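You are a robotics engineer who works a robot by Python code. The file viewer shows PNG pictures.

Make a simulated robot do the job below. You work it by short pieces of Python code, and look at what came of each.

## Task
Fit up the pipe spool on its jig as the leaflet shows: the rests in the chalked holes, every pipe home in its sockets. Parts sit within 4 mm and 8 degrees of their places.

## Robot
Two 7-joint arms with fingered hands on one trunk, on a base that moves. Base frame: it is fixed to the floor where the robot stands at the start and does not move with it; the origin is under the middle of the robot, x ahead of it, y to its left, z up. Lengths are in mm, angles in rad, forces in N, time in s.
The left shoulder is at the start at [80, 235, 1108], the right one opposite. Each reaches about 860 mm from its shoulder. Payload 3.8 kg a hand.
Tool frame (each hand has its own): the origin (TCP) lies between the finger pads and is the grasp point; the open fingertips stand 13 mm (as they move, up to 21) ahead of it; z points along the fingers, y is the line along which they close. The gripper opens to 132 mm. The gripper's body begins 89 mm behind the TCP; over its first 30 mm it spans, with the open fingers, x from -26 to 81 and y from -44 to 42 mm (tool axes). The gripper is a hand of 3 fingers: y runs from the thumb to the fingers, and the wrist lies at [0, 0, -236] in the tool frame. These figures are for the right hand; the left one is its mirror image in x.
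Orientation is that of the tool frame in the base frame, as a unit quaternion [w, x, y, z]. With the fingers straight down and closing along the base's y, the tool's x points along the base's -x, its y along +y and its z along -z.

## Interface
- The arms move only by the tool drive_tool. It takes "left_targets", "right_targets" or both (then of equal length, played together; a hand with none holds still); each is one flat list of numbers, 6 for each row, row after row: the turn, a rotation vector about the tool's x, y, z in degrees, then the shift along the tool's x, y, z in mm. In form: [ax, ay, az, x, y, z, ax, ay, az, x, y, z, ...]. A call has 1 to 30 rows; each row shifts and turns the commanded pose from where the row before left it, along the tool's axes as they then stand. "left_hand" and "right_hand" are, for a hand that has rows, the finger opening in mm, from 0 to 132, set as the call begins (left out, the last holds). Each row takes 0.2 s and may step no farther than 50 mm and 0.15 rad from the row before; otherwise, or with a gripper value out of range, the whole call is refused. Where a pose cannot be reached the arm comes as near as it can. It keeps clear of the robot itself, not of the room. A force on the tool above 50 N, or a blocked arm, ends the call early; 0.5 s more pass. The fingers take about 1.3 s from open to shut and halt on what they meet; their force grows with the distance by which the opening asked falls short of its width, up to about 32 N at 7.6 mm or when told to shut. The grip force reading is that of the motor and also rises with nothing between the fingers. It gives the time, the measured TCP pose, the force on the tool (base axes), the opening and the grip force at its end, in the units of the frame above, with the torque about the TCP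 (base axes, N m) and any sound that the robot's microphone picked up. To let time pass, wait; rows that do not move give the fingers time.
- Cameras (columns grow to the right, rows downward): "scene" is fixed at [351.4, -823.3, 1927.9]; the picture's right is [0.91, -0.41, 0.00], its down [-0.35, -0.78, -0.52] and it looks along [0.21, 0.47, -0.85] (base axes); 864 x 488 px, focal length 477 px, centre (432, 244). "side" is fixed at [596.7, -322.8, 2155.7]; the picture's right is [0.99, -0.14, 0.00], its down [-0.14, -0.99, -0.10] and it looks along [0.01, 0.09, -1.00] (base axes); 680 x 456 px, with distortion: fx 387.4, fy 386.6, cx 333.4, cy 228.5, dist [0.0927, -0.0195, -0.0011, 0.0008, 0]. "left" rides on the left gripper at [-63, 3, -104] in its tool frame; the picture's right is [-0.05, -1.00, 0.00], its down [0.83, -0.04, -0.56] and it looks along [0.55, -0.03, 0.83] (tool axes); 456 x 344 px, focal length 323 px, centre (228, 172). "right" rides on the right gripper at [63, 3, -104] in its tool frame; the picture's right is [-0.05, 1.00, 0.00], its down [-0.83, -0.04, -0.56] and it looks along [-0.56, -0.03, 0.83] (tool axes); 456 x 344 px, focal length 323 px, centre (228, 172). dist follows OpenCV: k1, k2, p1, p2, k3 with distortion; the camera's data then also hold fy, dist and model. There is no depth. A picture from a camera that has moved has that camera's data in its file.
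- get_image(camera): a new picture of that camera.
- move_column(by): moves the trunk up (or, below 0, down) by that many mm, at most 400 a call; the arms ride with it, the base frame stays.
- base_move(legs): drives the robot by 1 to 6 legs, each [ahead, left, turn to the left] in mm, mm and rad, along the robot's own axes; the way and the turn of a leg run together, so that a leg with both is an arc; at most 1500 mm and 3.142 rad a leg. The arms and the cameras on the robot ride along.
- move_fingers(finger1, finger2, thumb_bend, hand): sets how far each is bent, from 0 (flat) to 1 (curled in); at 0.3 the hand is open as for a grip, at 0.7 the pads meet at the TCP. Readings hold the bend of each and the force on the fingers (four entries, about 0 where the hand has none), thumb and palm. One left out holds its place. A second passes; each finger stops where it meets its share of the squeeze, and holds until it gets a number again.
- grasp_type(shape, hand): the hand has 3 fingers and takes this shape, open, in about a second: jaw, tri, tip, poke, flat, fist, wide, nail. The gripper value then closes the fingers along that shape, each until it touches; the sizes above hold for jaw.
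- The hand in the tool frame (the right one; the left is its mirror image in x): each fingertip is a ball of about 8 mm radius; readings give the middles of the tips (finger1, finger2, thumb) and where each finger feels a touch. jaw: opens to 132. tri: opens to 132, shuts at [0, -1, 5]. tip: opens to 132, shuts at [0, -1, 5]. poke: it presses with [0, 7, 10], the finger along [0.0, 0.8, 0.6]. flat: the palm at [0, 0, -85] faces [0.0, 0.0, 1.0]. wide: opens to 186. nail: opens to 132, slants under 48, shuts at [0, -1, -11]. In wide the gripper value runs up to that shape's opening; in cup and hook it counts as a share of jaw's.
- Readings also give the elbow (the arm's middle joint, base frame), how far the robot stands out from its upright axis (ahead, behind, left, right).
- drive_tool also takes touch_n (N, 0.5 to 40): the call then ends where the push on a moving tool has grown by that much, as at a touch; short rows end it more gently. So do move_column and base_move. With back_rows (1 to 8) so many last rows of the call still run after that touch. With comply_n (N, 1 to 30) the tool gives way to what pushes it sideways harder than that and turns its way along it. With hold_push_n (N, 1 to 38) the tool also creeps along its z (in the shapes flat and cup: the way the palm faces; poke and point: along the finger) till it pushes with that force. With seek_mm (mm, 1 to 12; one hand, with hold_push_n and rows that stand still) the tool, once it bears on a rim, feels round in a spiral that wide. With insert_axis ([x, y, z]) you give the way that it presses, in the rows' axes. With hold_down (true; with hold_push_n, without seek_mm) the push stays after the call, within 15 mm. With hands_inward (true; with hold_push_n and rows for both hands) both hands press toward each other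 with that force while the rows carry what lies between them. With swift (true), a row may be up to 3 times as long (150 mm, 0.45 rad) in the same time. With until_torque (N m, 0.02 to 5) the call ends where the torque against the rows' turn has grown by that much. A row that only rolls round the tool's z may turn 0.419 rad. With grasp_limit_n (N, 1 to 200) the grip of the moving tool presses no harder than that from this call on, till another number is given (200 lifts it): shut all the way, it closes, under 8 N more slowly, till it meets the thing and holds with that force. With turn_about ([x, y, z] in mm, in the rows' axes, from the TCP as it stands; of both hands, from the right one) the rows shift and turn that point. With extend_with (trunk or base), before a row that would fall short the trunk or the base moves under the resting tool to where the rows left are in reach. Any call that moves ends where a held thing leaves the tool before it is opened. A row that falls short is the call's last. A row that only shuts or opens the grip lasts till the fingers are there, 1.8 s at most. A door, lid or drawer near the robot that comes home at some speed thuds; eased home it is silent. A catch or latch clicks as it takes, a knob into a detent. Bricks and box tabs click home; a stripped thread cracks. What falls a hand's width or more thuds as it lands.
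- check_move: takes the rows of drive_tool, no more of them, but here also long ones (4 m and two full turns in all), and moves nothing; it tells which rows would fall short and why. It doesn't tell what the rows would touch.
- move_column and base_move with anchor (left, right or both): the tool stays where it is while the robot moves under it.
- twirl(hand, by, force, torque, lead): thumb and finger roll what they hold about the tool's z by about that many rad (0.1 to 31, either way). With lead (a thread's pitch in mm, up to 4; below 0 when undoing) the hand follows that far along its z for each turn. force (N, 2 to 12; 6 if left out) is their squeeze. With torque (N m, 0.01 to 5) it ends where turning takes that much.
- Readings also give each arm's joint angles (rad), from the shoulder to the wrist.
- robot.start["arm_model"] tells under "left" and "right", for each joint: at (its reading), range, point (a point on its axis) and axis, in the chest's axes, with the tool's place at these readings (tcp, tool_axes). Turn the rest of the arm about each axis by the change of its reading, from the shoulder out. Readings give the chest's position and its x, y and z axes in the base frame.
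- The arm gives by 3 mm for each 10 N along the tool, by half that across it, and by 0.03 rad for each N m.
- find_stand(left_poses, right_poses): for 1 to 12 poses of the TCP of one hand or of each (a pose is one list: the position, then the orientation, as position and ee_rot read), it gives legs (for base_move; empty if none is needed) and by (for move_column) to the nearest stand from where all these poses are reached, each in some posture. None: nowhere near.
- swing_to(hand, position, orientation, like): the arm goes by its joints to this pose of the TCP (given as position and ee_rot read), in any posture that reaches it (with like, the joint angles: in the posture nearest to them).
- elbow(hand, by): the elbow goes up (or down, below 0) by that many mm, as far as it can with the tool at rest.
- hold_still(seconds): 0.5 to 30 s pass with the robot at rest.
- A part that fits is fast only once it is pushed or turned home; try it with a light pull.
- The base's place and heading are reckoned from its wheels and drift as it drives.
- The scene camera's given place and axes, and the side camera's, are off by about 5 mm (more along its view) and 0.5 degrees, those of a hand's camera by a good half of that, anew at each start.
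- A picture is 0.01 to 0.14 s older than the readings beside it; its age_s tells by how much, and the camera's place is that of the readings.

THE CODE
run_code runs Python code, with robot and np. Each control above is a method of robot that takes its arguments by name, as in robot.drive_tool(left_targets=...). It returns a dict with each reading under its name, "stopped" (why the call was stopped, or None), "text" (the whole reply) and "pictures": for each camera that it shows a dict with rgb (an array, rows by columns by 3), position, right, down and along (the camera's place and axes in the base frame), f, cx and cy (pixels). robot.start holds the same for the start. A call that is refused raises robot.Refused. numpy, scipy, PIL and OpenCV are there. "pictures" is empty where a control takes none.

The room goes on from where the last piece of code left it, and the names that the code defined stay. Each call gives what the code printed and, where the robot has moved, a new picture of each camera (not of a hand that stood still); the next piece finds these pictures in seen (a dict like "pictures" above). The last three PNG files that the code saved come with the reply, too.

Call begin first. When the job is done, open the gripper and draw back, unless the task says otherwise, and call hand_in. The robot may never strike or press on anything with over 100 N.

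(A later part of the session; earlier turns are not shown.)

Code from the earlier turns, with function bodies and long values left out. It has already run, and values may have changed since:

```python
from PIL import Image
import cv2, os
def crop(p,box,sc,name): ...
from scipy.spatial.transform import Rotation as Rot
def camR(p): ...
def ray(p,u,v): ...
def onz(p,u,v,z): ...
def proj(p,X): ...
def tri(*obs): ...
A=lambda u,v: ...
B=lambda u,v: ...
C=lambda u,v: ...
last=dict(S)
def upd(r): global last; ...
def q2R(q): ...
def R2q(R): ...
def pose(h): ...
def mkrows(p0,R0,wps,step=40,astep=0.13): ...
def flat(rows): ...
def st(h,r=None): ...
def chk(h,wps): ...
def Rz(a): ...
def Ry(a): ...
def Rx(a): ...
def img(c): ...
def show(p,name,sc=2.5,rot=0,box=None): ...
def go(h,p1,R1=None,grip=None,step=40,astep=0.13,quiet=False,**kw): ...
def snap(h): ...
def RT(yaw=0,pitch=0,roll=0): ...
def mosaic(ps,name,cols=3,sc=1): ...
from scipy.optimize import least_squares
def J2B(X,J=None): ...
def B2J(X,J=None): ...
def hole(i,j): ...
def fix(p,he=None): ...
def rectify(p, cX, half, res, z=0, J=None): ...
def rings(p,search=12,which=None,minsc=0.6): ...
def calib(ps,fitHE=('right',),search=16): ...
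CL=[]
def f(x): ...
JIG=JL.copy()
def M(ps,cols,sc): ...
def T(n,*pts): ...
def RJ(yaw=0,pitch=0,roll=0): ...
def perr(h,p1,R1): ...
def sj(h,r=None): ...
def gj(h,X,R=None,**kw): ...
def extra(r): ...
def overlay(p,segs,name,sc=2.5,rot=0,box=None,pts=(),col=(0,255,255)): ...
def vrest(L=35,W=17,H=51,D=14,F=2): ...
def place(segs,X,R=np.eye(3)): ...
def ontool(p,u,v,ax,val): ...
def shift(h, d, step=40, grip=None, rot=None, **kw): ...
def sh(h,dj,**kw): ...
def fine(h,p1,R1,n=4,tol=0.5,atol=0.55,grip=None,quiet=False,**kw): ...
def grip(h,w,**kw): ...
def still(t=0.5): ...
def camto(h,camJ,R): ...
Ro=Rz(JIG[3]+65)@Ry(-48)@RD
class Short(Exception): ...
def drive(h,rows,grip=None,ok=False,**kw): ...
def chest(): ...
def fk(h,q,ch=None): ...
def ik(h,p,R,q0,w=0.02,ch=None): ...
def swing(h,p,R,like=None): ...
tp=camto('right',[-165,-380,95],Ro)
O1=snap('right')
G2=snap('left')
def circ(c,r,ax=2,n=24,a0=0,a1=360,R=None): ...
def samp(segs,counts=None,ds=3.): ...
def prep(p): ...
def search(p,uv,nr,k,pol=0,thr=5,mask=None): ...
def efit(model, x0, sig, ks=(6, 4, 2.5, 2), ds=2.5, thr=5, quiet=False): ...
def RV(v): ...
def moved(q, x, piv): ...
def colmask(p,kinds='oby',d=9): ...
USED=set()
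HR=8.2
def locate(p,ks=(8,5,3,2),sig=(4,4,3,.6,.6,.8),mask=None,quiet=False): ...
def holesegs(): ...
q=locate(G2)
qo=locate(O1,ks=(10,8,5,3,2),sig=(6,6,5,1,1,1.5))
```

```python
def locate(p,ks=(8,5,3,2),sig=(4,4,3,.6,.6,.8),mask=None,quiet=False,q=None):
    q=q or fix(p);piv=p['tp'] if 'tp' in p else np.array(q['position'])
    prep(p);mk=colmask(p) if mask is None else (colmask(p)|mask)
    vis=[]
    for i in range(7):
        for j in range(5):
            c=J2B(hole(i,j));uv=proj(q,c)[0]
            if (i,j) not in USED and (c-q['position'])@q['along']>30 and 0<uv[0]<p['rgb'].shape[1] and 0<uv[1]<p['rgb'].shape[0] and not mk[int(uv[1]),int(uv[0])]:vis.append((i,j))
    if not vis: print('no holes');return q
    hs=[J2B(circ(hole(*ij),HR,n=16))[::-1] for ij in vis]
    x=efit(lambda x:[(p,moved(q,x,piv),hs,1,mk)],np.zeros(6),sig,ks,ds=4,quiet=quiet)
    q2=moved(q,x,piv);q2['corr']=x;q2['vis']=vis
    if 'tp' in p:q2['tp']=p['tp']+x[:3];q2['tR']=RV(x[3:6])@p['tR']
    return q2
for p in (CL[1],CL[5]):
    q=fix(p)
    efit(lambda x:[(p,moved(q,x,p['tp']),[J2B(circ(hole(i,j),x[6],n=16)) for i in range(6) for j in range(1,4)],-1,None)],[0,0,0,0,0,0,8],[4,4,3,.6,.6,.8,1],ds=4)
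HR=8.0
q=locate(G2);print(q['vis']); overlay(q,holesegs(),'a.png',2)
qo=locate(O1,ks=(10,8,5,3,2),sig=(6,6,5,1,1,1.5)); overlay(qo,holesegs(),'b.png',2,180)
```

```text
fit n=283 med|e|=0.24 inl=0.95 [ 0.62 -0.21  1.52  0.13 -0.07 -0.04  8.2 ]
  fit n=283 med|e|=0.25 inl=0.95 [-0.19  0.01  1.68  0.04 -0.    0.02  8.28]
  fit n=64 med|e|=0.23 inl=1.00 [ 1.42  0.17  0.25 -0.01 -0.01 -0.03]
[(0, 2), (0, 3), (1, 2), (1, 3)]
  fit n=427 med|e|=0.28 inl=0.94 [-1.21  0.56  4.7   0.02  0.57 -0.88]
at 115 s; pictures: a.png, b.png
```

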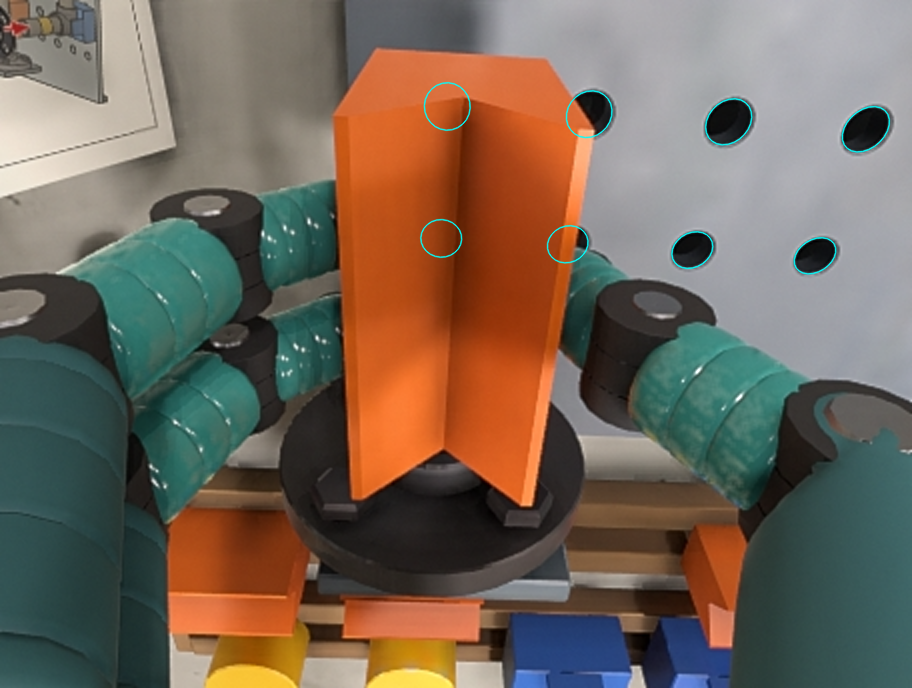

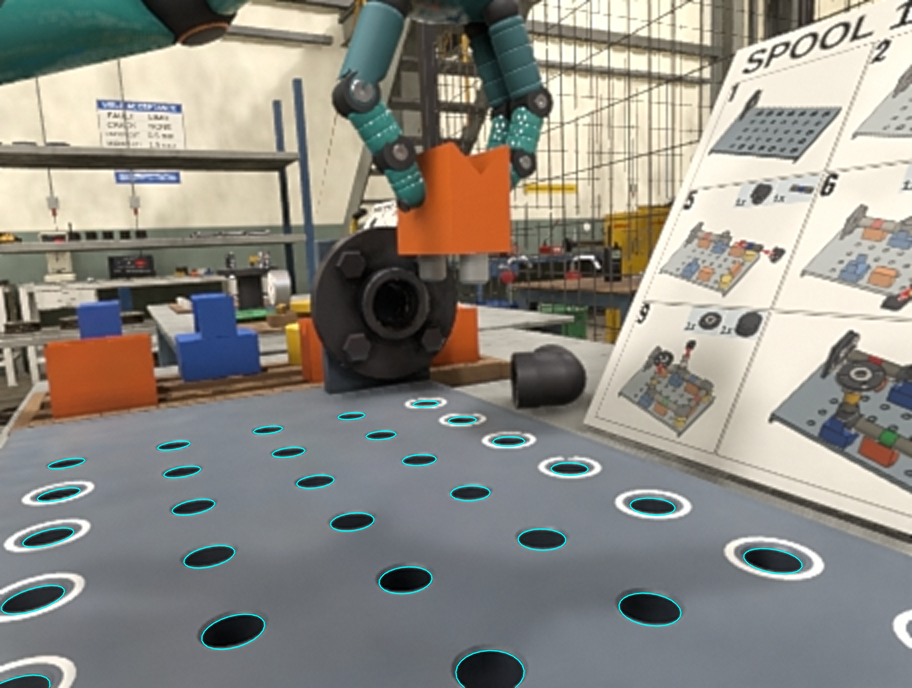

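```python
HR=8.25;HZ=-1.2
def locate(p,ks=(8,5,3,2),sig=(4,4,3,.6,.6,.8),mask=None,quiet=False,q=None):
    q=q or fix(p);piv=p['tp'] if 'tp' in p else np.array(q['position'])
    prep(p);mk=colmask(p) if mask is None else (colmask(p)|mask)
    vis=[]
    for i in range(7):
        for j in range(5):
            c=J2B(hole(i,j));uv=proj(q,c)[0]
            if (i,j) not in USED and (c-q['position'])@q['along']>30 and 0<uv[0]<p['rgb'].shape[1] and 0<uv[1]<p['rgb'].shape[0] and not mk[int(uv[1]),int(uv[0])]:vis.append((i,j))
    if not vis:
        print('no holes');q=dict(q);q['corr']=np.zeros(6);q['vis']=[];return q
    hs=[J2B(circ(hole(*ij)+[0,0,HZ],HR,n=16))[::-1] for ij in vis]
    x=efit(lambda x:[(p,moved(q,x,piv),hs,1,mk)],np.zeros(6),sig,ks,ds=4,quiet=quiet)
    q2=moved(q,x,piv);q2['corr']=x;q2['vis']=vis
    if 'tp' in p:q2['tp']=p['tp']+x[:3];q2['tR']=RV(x[3:6])@p['tR']
    return q2
def holesegs(): return [J2B(circ(hole(i,j)+[0,0,HZ],HR)) for i in range(7) for j in range(5)]
def vin(P,L=35,W=17,H=51,D=14,F=2,e=0.25):
    x,y,z=np.abs(P[...,0]),np.abs(P[...,1]),P[...,2]
    return (x<L-e)&(y<W-e)&(z>e)&(z<np.minimum(H,H-D+y*D/(W-F))-e)
def dice(segs,n=6):
    out=[]
    for s in segs:
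        for a,b in zip(s[:-1],s[1:]):
            m=n if len(s)<12 else 1
            out+=[np.array([a+(b-a)*k/m,a+(b-a)*(k+1)/m]) for k in range(m)]
    return np.array(out)
def visible(D,inside,cam):
    mid=D.mean(1);d=cam-mid;d/=np.linalg.norm(d,axis=1)[:,None]
    t=np.r_[np.arange(0.8,10,0.8),np.arange(10,130,1.5)]
    return ~inside(mid[:,None]+d[:,None]*t[None,:,None]).any(1)
def tf(D,p,R): return D@R.T+p
q=locate(G2);qo=locate(O1,ks=(10,8,5,3,2),sig=(6,6,5,1,1,1.5))
Rb0=q['tR']@np.diag([1.,-1,-1]);pb0=q['tp']+q['tR']@np.array([-0.7,0,34])
D0=dice(vrest());vs=[visible(D0,vin,Rb0.T@(c['position']-pb0)) for c in(q,qo)]
def mod(x):
    D=tf(dice(vrest(*x[6:11])),pb0+x[:3],RV(x[3:6])@Rb0)
    return [(G2,q,D[vs[0]],0,None),(O1,qo,D[vs[1]],0,None)]
x=efit(mod,[0,0,0,0,0,0,35,17,51,14,2],[3,3,3,2,2,2,1,1,2,2,1],ks=(8,6,4,2.5,2),ds=6)
print(B2J(pb0+x[:3]),Rz(JIG[3]).T@RV(x[3:6])@Rb0, 'in tool',q['tR'].T@(pb0+x[:3]-q['tp']))
mm=mod(x);overlay(q,mm[0][2],'a.png',2.5)
pins=[tf(circ([s,0,-14],7.5),pb0+x[:3],RV(x[3:6])@Rb0) for s in(-25,25)]
overlay(qo,list(mm[1][2])+pins,'b.png',7,180,box=(170,180,300,300))
```

```text
fit n=64 med|e|=0.25 inl=1.00 [ 1.9  -0.11  0.18 -0.03 -0.05 -0.06]
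  fit n=427 med|e|=0.48 inl=0.89 [-1.25  0.56  3.71 -0.04  0.58 -0.9 ]
  fit n=138 med|e|=0.27 inl=0.92 [-1.58  0.6  -0.31  0.81  0.69 -0.15 35.08 17.16 53.66 13.95  0.11]
[ -0.96 -48.43  94.37] [[ 0.   -1.    0.01]
 [ 1.    0.   -0.02]
 [ 0.02  0.01  1.  ]] in tool [ 0.06 -1.51 34.31]
at 115 s; pictures: a.png, b.png
```

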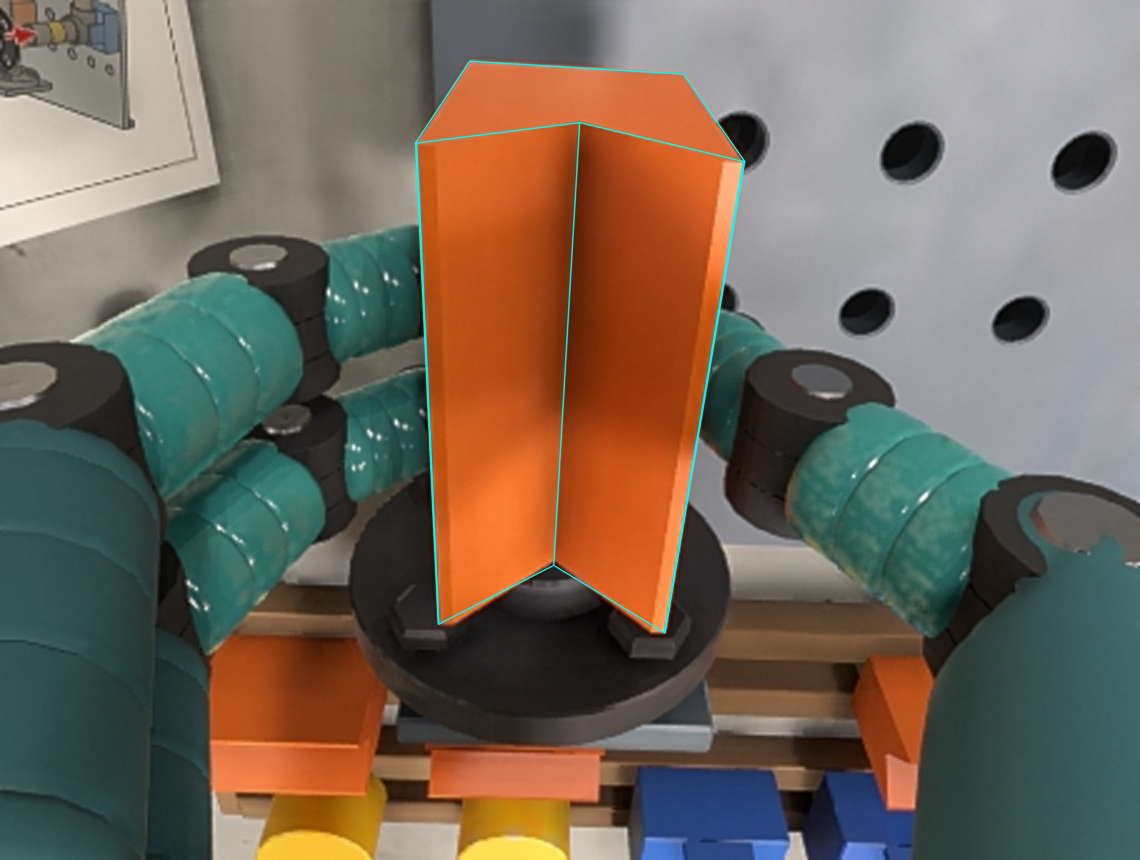

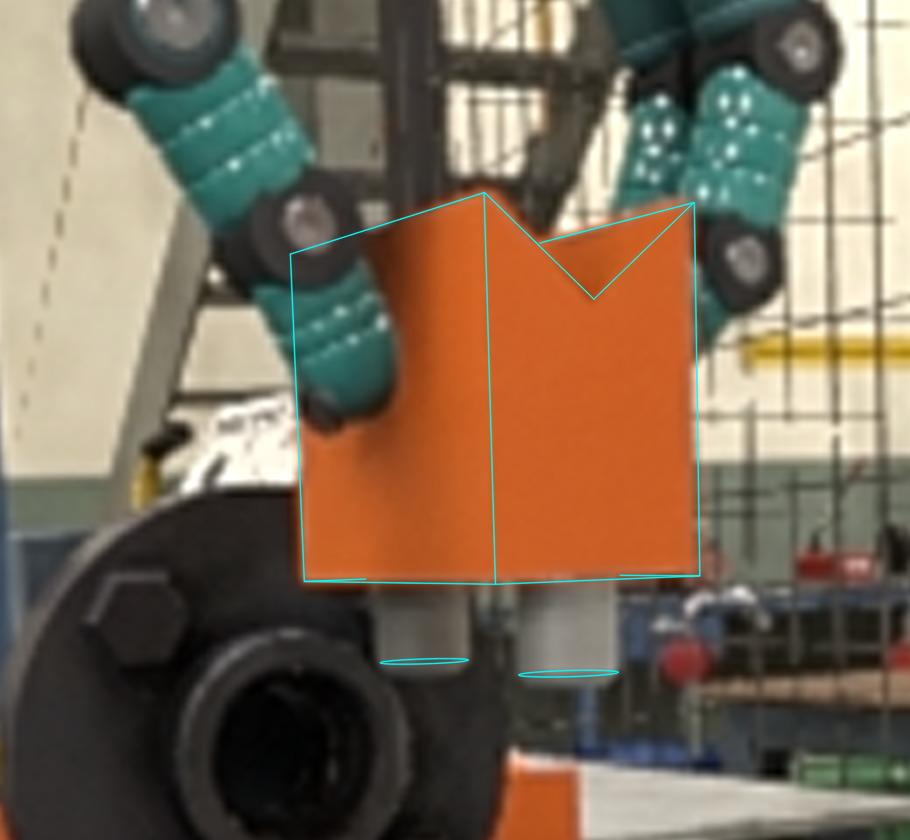

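```python
def mod(x):
    D=tf(dice(vrest(35,17,x[6],x[7],2)),pb0+x[:3],RV(x[3:6])@Rb0)
    return [(G2,q,D[vs[0]],0,None),(O1,qo,D[vs[1]],0,None)]
x=efit(mod,list(x[:6])+[54,15],[3,3,3,2,2,2,2,2],ks=(3,2.5,2),ds=6)
VP=(35,17,round(x[6],1),round(x[7],1),2)
MV=dict(D=dice(vrest(*VP)),inside=lambda P:vin(P,*VP))
def fitpart(Md,views,p0,R0,sig=(3,3,3,2,2,2),ks=(8,5,3,2),quiet=False,thr=5,ds=6):
    x=np.zeros(6)
    for kk in (ks[:2],ks[2:]):
        pp,RR=p0+x[:3],RV(x[3:6])@R0
        Ds=[]
        for p,c in views:
            cam=RR.T@(c['position']-pp)
            D=Md['D'] if 'sil' not in Md else np.concatenate([Md['D'],Md['sil'](cam)])
            Ds.append(D[visible(D,Md['inside'],cam)])
        mod=lambda y:[(p,c,tf(D,p0+x[:3]+y[:3],RV(y[3:6])@RV(x[3:6])@R0),0,p.get('mask')) for (p,c),D in zip(views,Ds)]
        y=efit(mod,np.zeros(6),sig,kk,ds=ds,thr=thr,quiet=quiet or kk==ks[:2])
        segs=[m[2] for m in mod(y)]
        x=np.r_[x[:3]+y[:3],np.degrees(Rot.from_matrix(RV(y[3:6])@RV(x[3:6])).as_rotvec())]
    return p0+x[:3],RV(x[3:6])@R0,segs
INH={}
def sethold(h,c,pb,Rb): INH[h]=(c['tR'].T@(pb-c['tp']),c['tR'].T@Rb); print('  in hand',INH[h][0],np.round(INH[h][1],3).tolist())
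sethold('left',q,pb0+x[:3],RV(x[3:6])@Rb0)
def held(h,c=None):
    p,R=pose(h) if c is None else (c['tp'],c['tR'])
    return p+R@INH[h][0],R@INH[h][1]
def toolfor(h,pb,Rb):
    R=Rb@INH[h][1].T; return pb-R@INH[h][0],R
def RB(yaw=0): return Rz(JIG[3]+yaw)
def perr_part(pb,Rb,Xt,Rt):
    Rj=Rz(JIG[3]).T
    return B2J(pb)-np.array(Xt),Rj@np.degrees(Rot.from_matrix(Rb@Rt.T).as_rotvec())
def measure(h,Md,Xt,Rt,other=None,name='a.png',sig=(2,2,2,1.5,1.5,1.5)):
    still();p=snap(h);c=locate(p);views=[(p,c)]
    if other:
        po=snap(other);views.append((po,locate(po,ks=(10,8,5,3,2),sig=(6,6,5,1,1,1.5))))
    pb,Rb,segs=fitpart(Md,views,*held(h,c),sig=sig)
    e,a=perr_part(pb,Rb,Xt,Rt);print('  part off target',e,'deg',a,'holes',len(c['vis']))
    ims=[overlay(v[1],list(s)+holesegs(),None,1.7,180 if v[0]['h']=='right' else 0) for v,s in zip(views,segs)]
    Image.fromarray(np.hstack(ims)).save(name)
    return e,a,c,pb,Rb
Xt=np.array([0,-25,24.]);Rt=RB(90)
tp,tR=toolfor('left',J2B(Xt),Rt);tp=tp-q['corr'][:3]
go('left',tp+[0,0,25],tR);fine('left',tp,tR)
e,a,c,pb,Rb=measure('left',MV,Xt,Rt,'right')
```

```text
fit n=142 med|e|=0.21 inl=0.94 [-1.55  0.48 -0.47  0.76  0.67 -0.09 54.23 15.08]
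  in hand [-0.06 -1.49 34.47] [[1.0, 0.002, -0.014], [0.002, -1.0, 0.01], [-0.014, -0.01, -1.0]]
left t=115.6 pos [641.3 -34.6 978.6] z [0.006, -0.014, -1.0] y [0.994, 0.11, 0.005] F [0.6, -0.7, -3.0] T [0.0, 0.0, 0.02] w 28.9 gf 31.5 stop: None
left t=117.2 J [ -1.32 -24.84  58.3 ] z [0.008, -0.009, -1.0] y [1.0, 0.003, 0.008] Fj [ 0.5 -0.2 -3.5] Tj [ 0.04 -0.   -0.02] w 28.9 gf 32.2 stop: None
   err [ 0.5   0.77 -0.01] [-0.3  -0.16 -0.09]
  fit n=56 med|e|=0.25 inl=0.98 [-0.31 -0.37  1.1  -0.06  0.03  0.01]
  fit n=426 med|e|=0.46 inl=0.92 [-1.12  0.58  3.68 -0.03  0.58 -0.86]
  fit n=145 med|e|=0.20 inl=0.98 [ 0.34  0.14  0.05  0.19 -0.22  0.18]
  part off target [ 0.76 -0.58  1.03] deg [0.38 0.18 0.13] holes 4
at 118 s; pictures: scene, left, side, a.png
```

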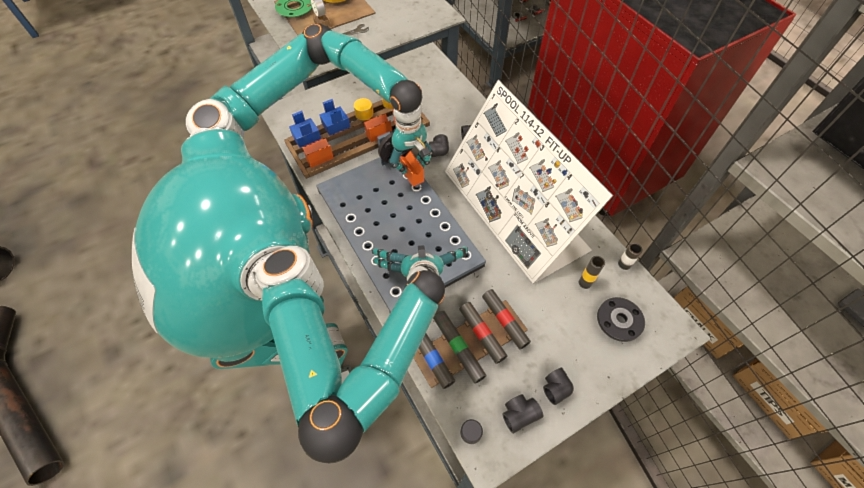

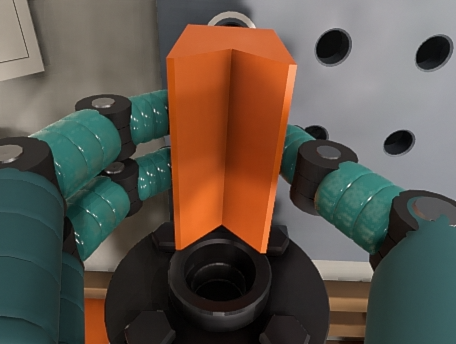

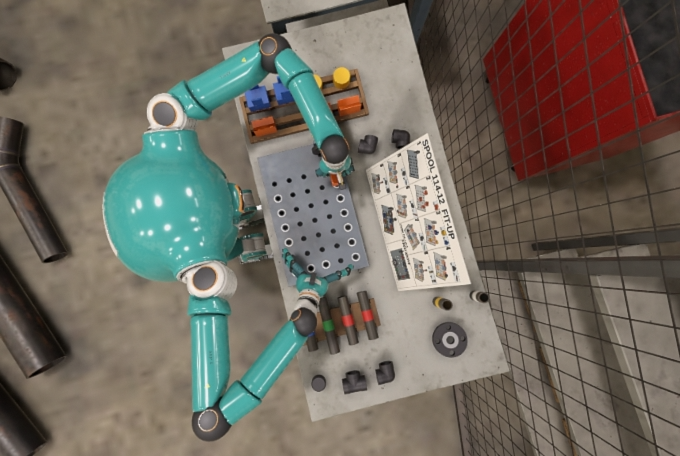

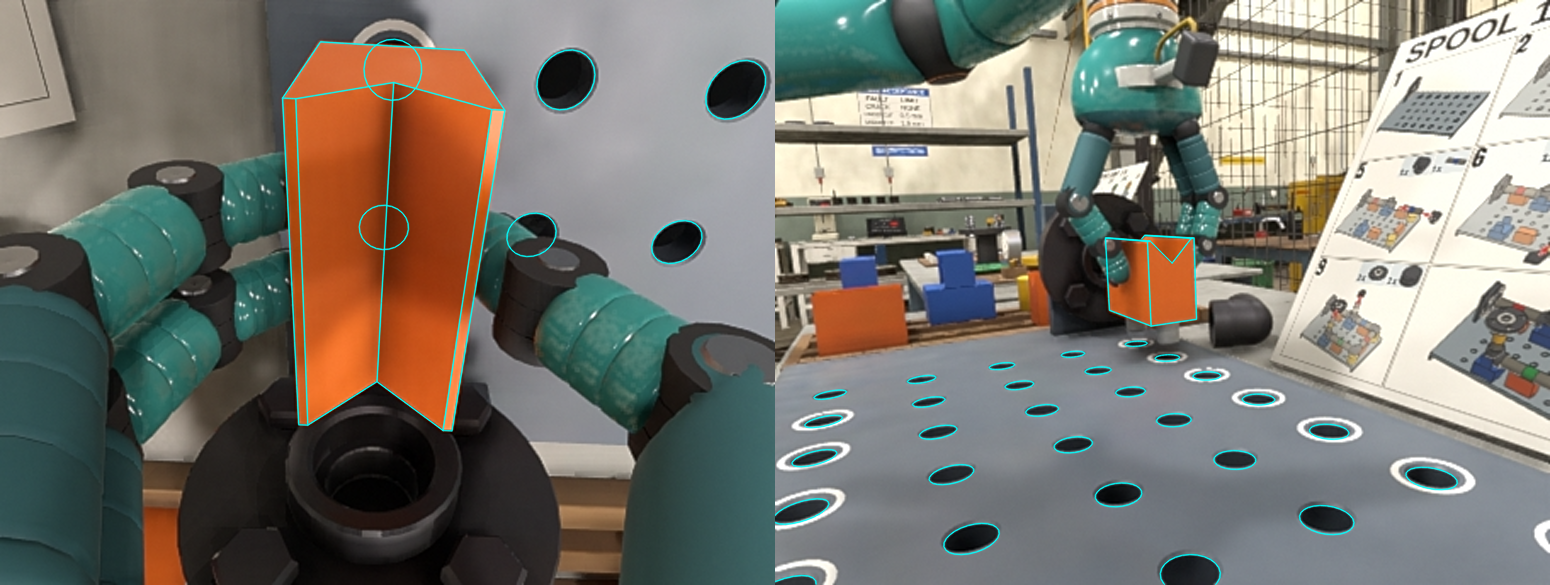

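```python
sh('left',[-0.6,0.5,-5],step=3,touch_n=6,ok=True)
r=sh('left',[0,0,-24],step=3,touch_n=9,ok=True);extra(r)
e,a,c,pb,Rb=measure('left',MV,[0,-25,0],Rt,'right');sj('left')
```

```text
left t=118.6 J [  0.55 -23.22  53.2 ] z [0.008, -0.009, -1.0] y [1.0, 0.003, 0.008] Fj [-0.1  0.3 -3. ] Tj [-0.01 -0.02  0.01] w 28.9 gf 32.0 stop: None
left t=120.4 J [  0.46 -24.12  32.2 ] z [0.008, -0.009, -1.0] y [1.0, 0.003, 0.008] Fj [-0.   1.7  3.7] Tj [-0.02  0.04  0.  ] w 29.1 gf 32.1 stop: None
["left joints allow a turn about the tool's z of: [1.222, -4.887]"]
  fit n=32 med|e|=0.34 inl=0.97 [ 0.15  0.39  1.19 -0.05  0.03 -0.09]
  fit n=391 med|e|=0.50 inl=0.92 [-2.84  2.26  3.39  0.09  0.58 -0.81]
  fit n=161 med|e|=0.23 inl=0.94 [ 0.06  0.18 -0.14  0.13 -0.09 -0.01]
  part off target [ 0.75 -0.04 -0.97] deg [0.07 0.15 0.06] holes 3
left t=120.9 J [  0.46 -24.12  32.2 ] z [0.008, -0.009, -1.0] y [1.0, 0.003, 0.008] Fj [0.1 3.2 3.8] Tj [-0.01  0.06  0.03] w 29.1 gf 32.0 stop: None
at 121 s; pictures: scene, left, side, a.png
```

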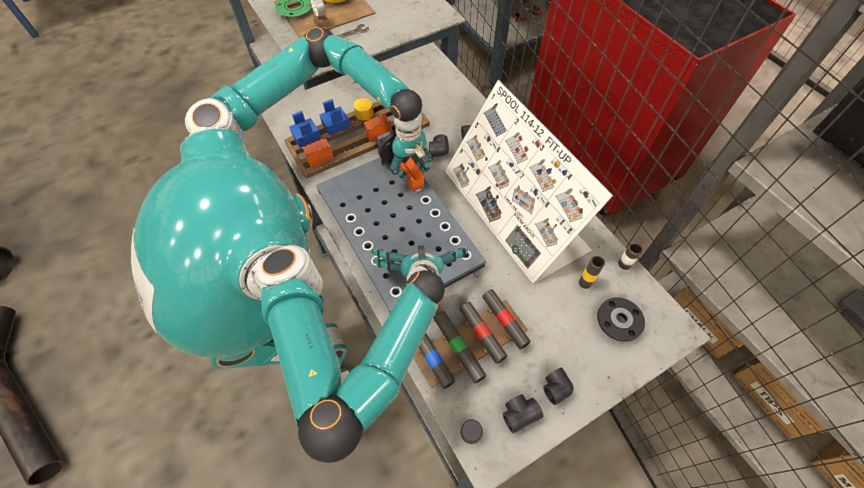

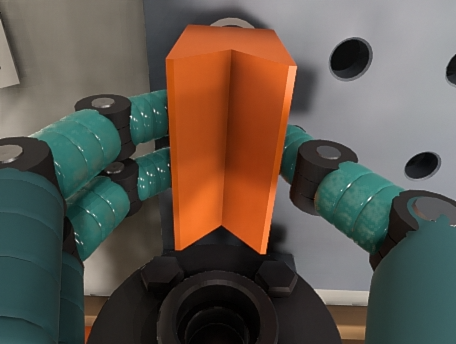

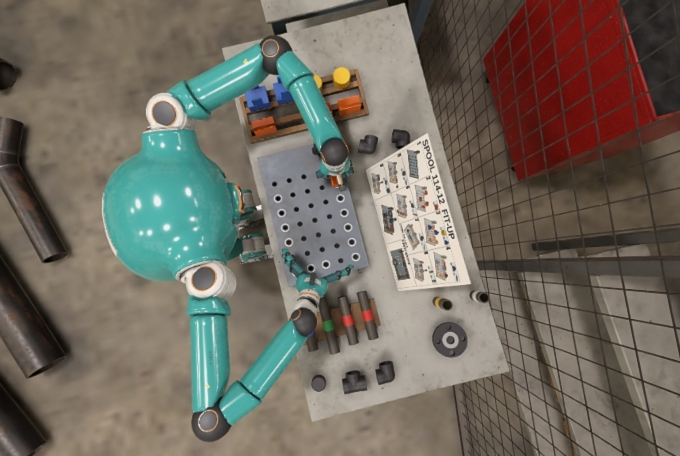

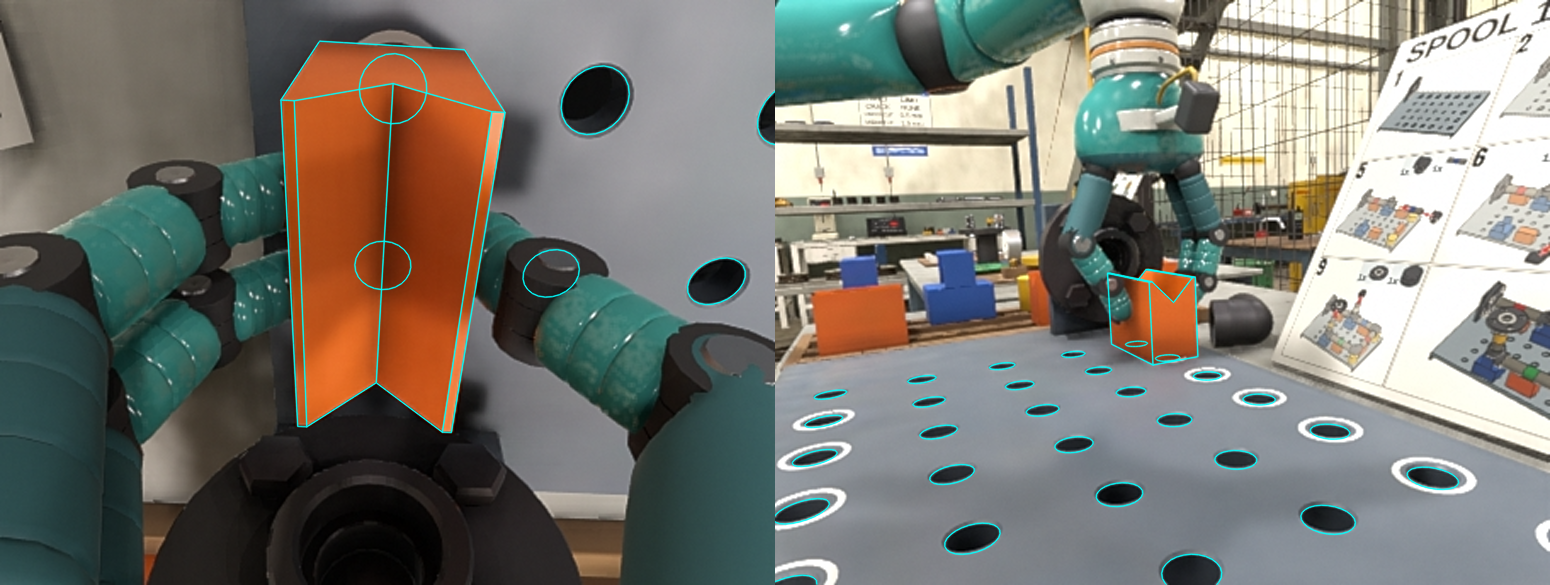

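```python
def setgrip(h,w,n=4,**kw):
    r=upd(robot.drive_tool(**{h+'_targets':[0.]*6*n,h+'_hand':float(w)},**kw)); sj(h,r); return r
setgrip('left',52)
sh('left',[0,0,50],step=15);sh('left',[0,0,100])
USED|={(0,0),(1,0)}
p,R=pose('right')
go('right',p+[60,-60,100],R);print(last['right_joint angles'])
go('right',[640,-520,1100],RT(0));print(last['right_joint angles'])
gj('left',[3.5,190,185],RJ(0));print(last['left_joint angles'])
fine('left',J2B([3.5,190,85]),RJ(0));still()
def findpart(h,Md,X,R,name='a.png',sig=(4,4,1.5,.4,.4,3),ks=(12,8,4,2)):
    p=snap(h);c=fix(p);c['tp'],c['tR']=p['tp'],p['tR']
    pb,Rb,segs=fitpart(Md,[(p,c)],J2B(X),R,sig=sig,ks=ks)
    overlay(c,segs[0],name,2,180 if h=='right' else 0);print('  found',B2J(pb),Rz(JIG[3]).T@np.degrees(Rot.from_matrix(Rb@RB(0).T).as_rotvec()))
    return pb,Rb
pb,Rb=findpart('left',MV,[3.5,190.5,-14],RB(0))
```

```text
left t=123.2 J [  0.47 -24.02  32.5 ] z [0.008, -0.009, -1.0] y [1.0, 0.003, 0.008] Fj [-0.1  0.1 -0.1] Tj [0.02 0.04 0.05] w 52.0 gf 0.1 stop: None
left t=124.3 J [ -0.03 -25.88  80.9 ] z [0.008, -0.009, -1.0] y [1.0, 0.003, 0.008] Fj [ 0.1  0.5 -0.2] Tj [-0.   -0.02  0.  ] w 52.0 gf 0.2 stop: None
left t=125.4 J [ -0.63 -23.   178.4 ] z [0.008, -0.009, -1.0] y [1.0, 0.003, 0.008] Fj [-0.6  0.3  0.2] Tj [ 0.02  0.01 -0.01] w 52.0 gf 0.0 stop: None
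right t=126.8 pos [ 617.  -352.5 1068.7] z [0.24, 0.706, -0.667] y [-0.945, 0.326, 0.005] F [-0.3, -0.4, 0.2] T [-0.01, -0.02, -0.01] w 185.4 gf 0.1 stop: None
[2.136, 2.143, -1.546, 2.079, 2.496, -1.052, -2.445]
right t=129.4 pos [ 638.1 -521.3 1100.4] z [0.004, -0.004, -1.0] y [-0.112, 0.994, -0.004] F [-0.6, 0.2, 0.5] T [0.02, 0.03, 0.01] w 185.4 gf 0.1 stop: None
[2.042, 1.827, -1.166, 1.614, 1.887, -1.97, -1.23]
left t=132.4 J [  4.15 189.66 186.9 ] z [0.004, -0.008, -1.0] y [0.002, 1.0, -0.008] Fj [-0.1 -0.3  0.8] Tj [0.   0.02 0.02] w 52.0 gf 0.1 stop: None
[2.276, 1.316, -1.372, 1.695, -1.148, 1.778, -0.654]
left t=135.0 J [  3.47 188.93  83.5 ] z [-0.002, 0.004, -1.0] y [0.002, 1.0, 0.004] Fj [ 0.3 -0.2 -0.9] Tj [-0.02  0.02  0.01] w 52.0 gf 0.0 stop: None
   err [-0.08  1.07  1.5 ] [-0.22 -0.13  0.14]
  fit n=96 med|e|=0.22 inl=0.99 [-0.04 -0.02  0.12 -0.02 -0.07 -0.05]
  found [  5.2  191.04 -13.08] [-0.11  0.13  0.22]
at 136 s; pictures: scene, right, left, side, a.png
```

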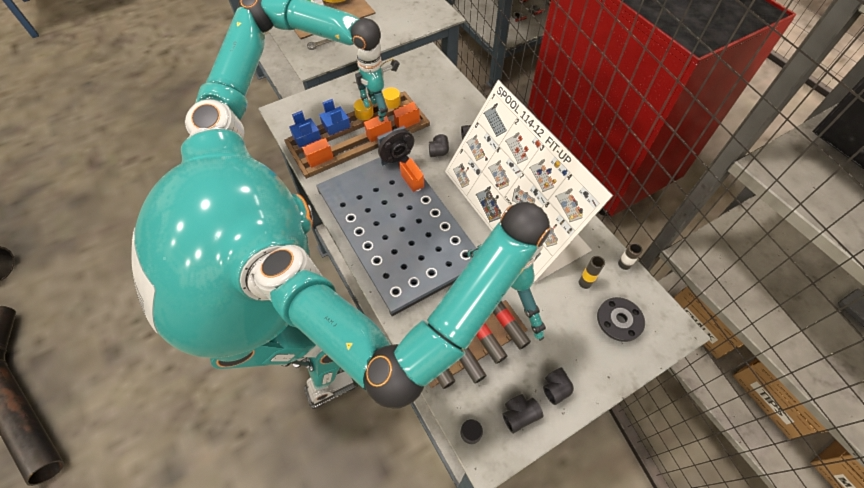

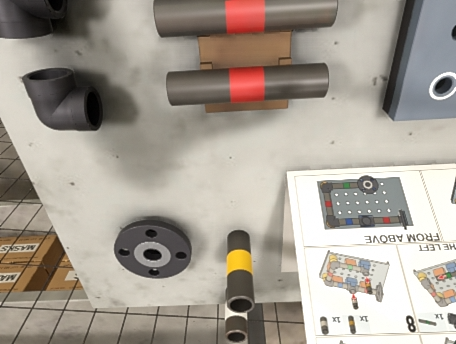

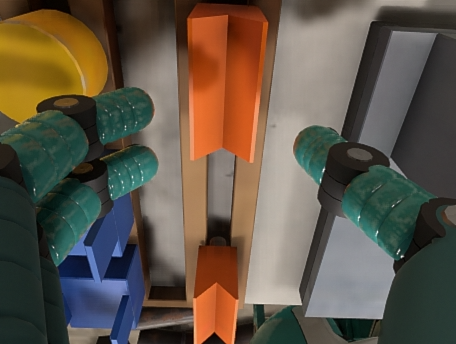

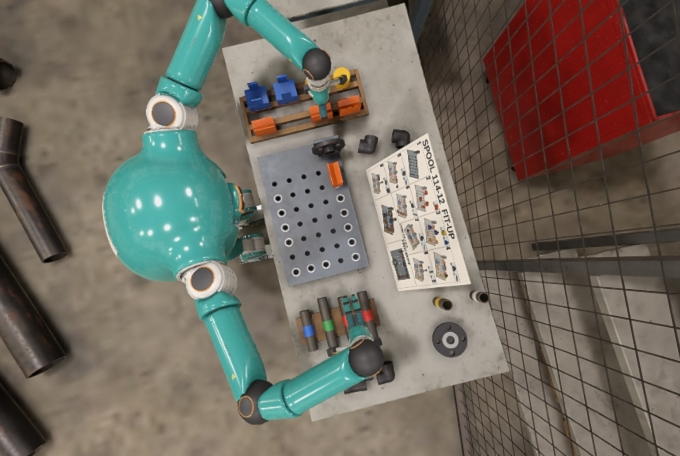

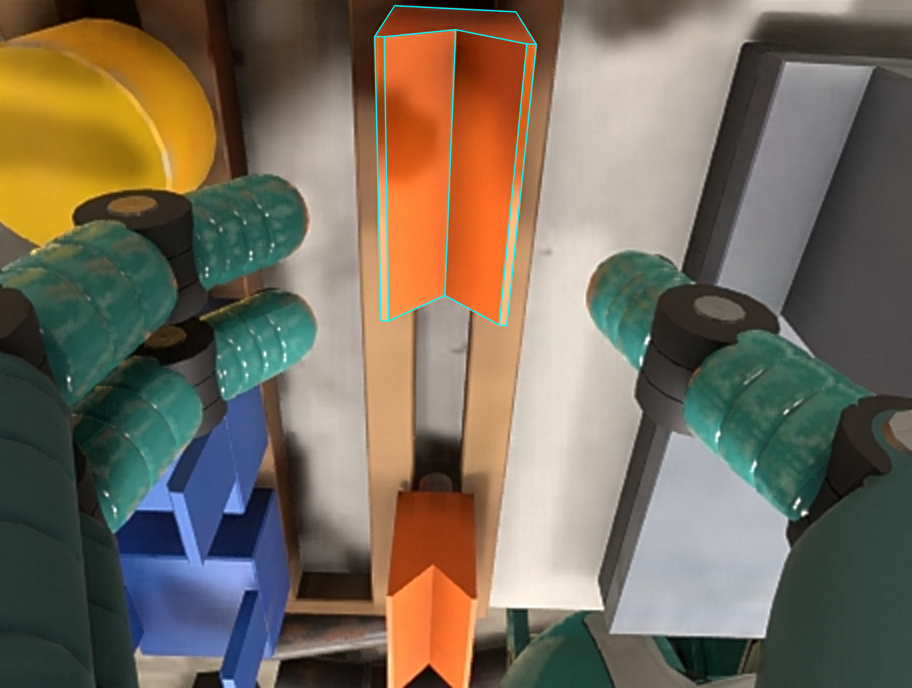

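```python
def pick_rest(Md,pb,Rb,gz,yaw=0,lift=190,up=30):
    h='left';X=B2J(pb);R=RJ(yaw)
    fine(h,J2B(X+[0,0,gz+up]),R,n=3,tol=0.8)
    e=X+[0,0,gz]-B2J(pose(h)[0])
    sh(h,[e[0]*.5,e[1]*.5,e[2]],step=6,touch_n=7)
    grip(h,0);still()
    p0,R0=pose(h);INH[h]=(R0.T@(pb-p0),R0.T@Rb)
    sh(h,[0,0,36],step=9);sh(h,[0,0,lift-B2J(pose(h)[0])[2]]);still()
    p=snap(h);c=fix(p);c['tp'],c['tR']=p['tp'],p['tR']
    pb,Rb,segs=fitpart(Md,[(p,c)],*held(h),sig=(2,2,1.5,1.5,1.5,1.5));sethold(h,c,pb,Rb)
    overlay(c,segs[0],'b.png',1.7)
def over(Md,Xt,yaw,hz=24,via=None):
    h='left';Rt=RB(yaw);Xh=np.array(Xt,float)+[0,0,hz]
    tp,tR=toolfor(h,J2B(Xh),Rt);z=max(B2J(pose(h)[0])[2],170)
    top=tp.copy();top[2]=JIG[2]+z
    if via is not None: gj(h,via[0],via[1])
    go(h,top,tR,quiet=True);go(h,tp+[0,0,25],tR,quiet=True);fine(h,tp,tR,n=3,tol=0.8)
    return measure(h,Md,Xh,Rt)
pick_rest(MV,pb,Rb,34)
e,a,c,pb,Rb=over(MV,[0,-225,0],90)
```

```text
left t=136.9 J [  6.21 191.05  50.8 ] z [-0.002, 0.004, -1.0] y [-0.006, 1.0, 0.004] Fj [-0.2  0.1  0.1] Tj [ 0.01 -0.02 -0.03] w 52.0 gf 0.0 stop: None
   err [-1.01 -0.12  0.12] [-0.22 -0.13 -0.32]
left t=138.6 J [  4.58 191.83  21.9 ] z [-0.002, 0.002, -1.0] y [-0.006, 1.0, 0.002] Fj [-0.4 -0.2  0.2] Tj [ 0.01 -0.01  0.  ] w 52.0 gf 0.0 stop: None
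left t=140.4 J [  4.84 191.4   21.7 ] z [-0.002, 0.006, -1.0] y [-0.006, 1.0, 0.006] Fj [-0.4 -2.1  0. ] Tj [-0.02  0.02  0.01] w 30.3 gf 32.2 stop: None
   tips [[-11.6, 22.7, 5.6], [13.1, 23.1, 5.0], [0.0, -21.9, 3.3]] [14.7, 14.7, 0.0, 0.0, 30.1, 0.1]
left t=142.2 J [  5.81 192.1   56.5 ] z [-0.004, 0.004, -1.0] y [-0.006, 1.0, 0.004] Fj [ 0.4 -0.  -2.5] Tj [-0.02  0.04  0.  ] w 30.2 gf 32.7 stop: None
left t=143.5 J [  4.5  192.04 189.6 ] z [-0.004, 0.004, -1.0] y [-0.006, 1.0, 0.004] Fj [-0.6 -0.3 -3. ] Tj [ 0.02  0.02 -0.02] w 30.2 gf 32.2 stop: None
  fit n=85 med|e|=0.19 inl=0.99 [ 0.21 -0.01  1.48 -0.55 -0.07 -0.4 ]
  in hand [ 0.75  1.03 31.89] [[-1.0, -0.005, -0.002], [-0.005, 0.999, 0.035], [0.002, 0.035, -0.999]]
left t=150.0 J [   2.28 -224.6    56.3 ] z [-0.035, 0.006, -0.999] y [-0.999, -0.006, 0.035] Fj [ 0.4 -0.5 -3. ] Tj [0.01 0.01 0.02] w 30.4 gf 31.8 stop: None
   err [-0.16  0.27 -0.46] [-0.22 -0.01 -0.08]
  fit n=40 med|e|=0.26 inl=0.97 [ 0.4  -1.55  1.09  0.14  0.18 -0.02]
  fit n=91 med|e|=0.20 inl=0.98 [-0.03  0.04 -0.03  0.07  0.02 -0.05]
  part off target [ 0.42 -0.13 -1.1 ] deg [0.83 0.49 0.15] holes 3
at 151 s; pictures: scene, left, side, b.png, a.png
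```

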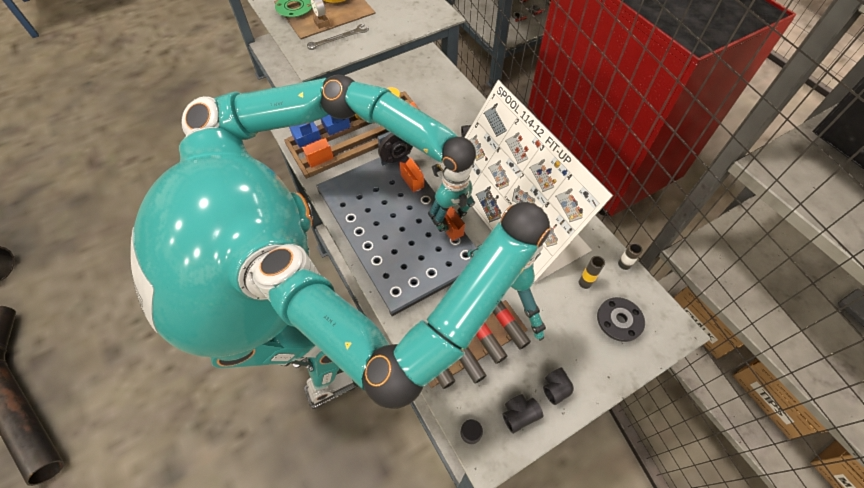

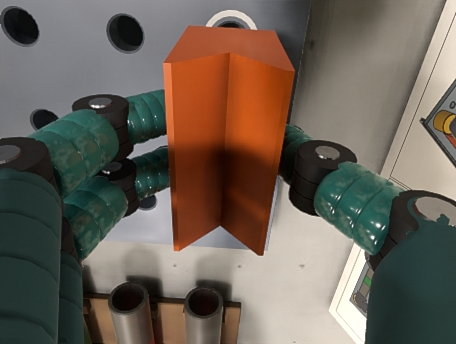

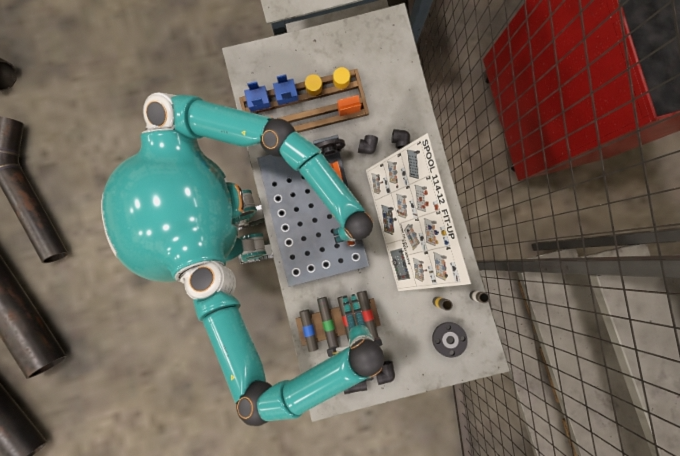

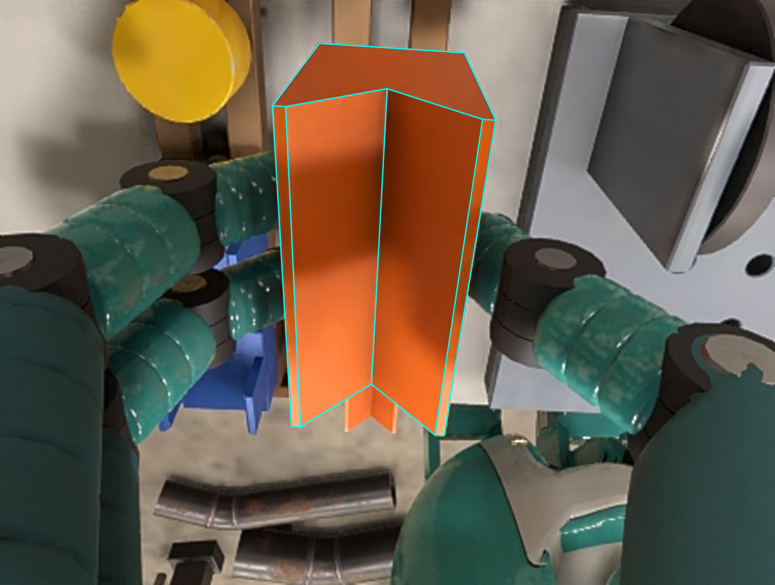

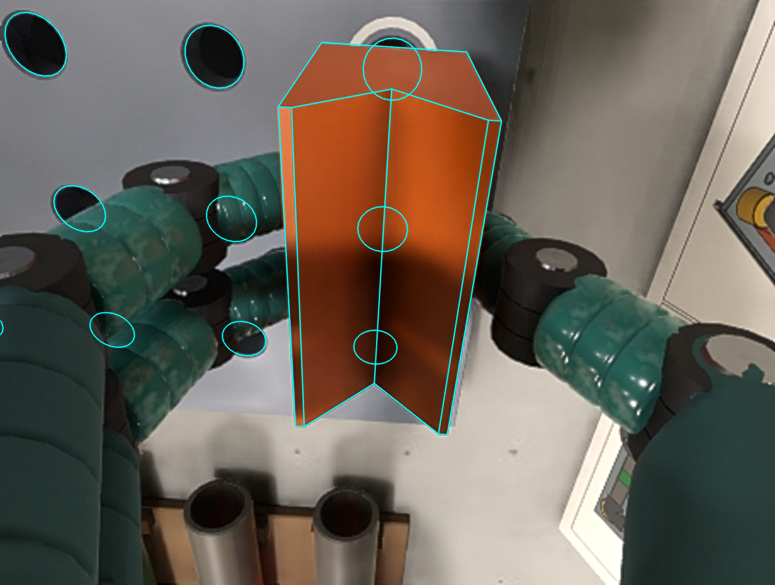

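```python
def lower(Md,e,Xt,yaw,hz=24):
    h='left';z0=B2J(pose(h)[0])[2];zs=z0-(hz+e[2])-1
    sh(h,[-e[0]*.7,-e[1]*.7,-4],step=2,touch_n=6,ok=True)
    r=sh(h,[0,0,zs-B2J(pose(h)[0])[2]-4],step=3,touch_n=10,ok=True)
    print('  above seat by',B2J(pose(h)[0])[2]-zs)
    out=measure(h,Md,Xt,RB(yaw));sj(h);return B2J(pose(h)[0])[2]-zs
d=lower(MV,e,[0,-225,0],90)
```

```text
left t=151.3 J [   2.46 -225.82   52.6 ] z [-0.034, 0.007, -0.999] y [-0.999, -0.009, 0.034] Fj [ 0.2 -0.2 -3.2] Tj [-0.04 -0.02 -0.03] w 30.4 gf 32.0 stop: None
left t=153.4 J [   1.58 -224.63   32.2 ] z [-0.032, 0.006, -0.999] y [-0.999, -0.008, 0.032] Fj [-1.   1.8  2.4] Tj [ 0.   -0.08  0.  ] w 30.1 gf 32.1 stop: None
  above seat by -0.10457803462657722
  fit n=38 med|e|=0.23 inl=0.84 [ 0.87 -0.93  0.88  0.06  0.11 -0.14]
  fit n=91 med|e|=0.23 inl=1.00 [-0.03 -0.11 -0.1  -0.07  0.02 -0.03]
  part off target [ 0.07 -0.55 -0.72] deg [ 0.06 -0.11 -0.04] holes 6
left t=153.9 J [   1.58 -224.63   32.2 ] z [-0.032, 0.006, -0.999] y [-0.999, -0.008, 0.032] Fj [-1.1  0.9  2.9] Tj [-0.03 -0.06  0.  ] w 30.1 gf 32.0 stop: None
at 154 s; pictures: scene, left, side, a.png
```

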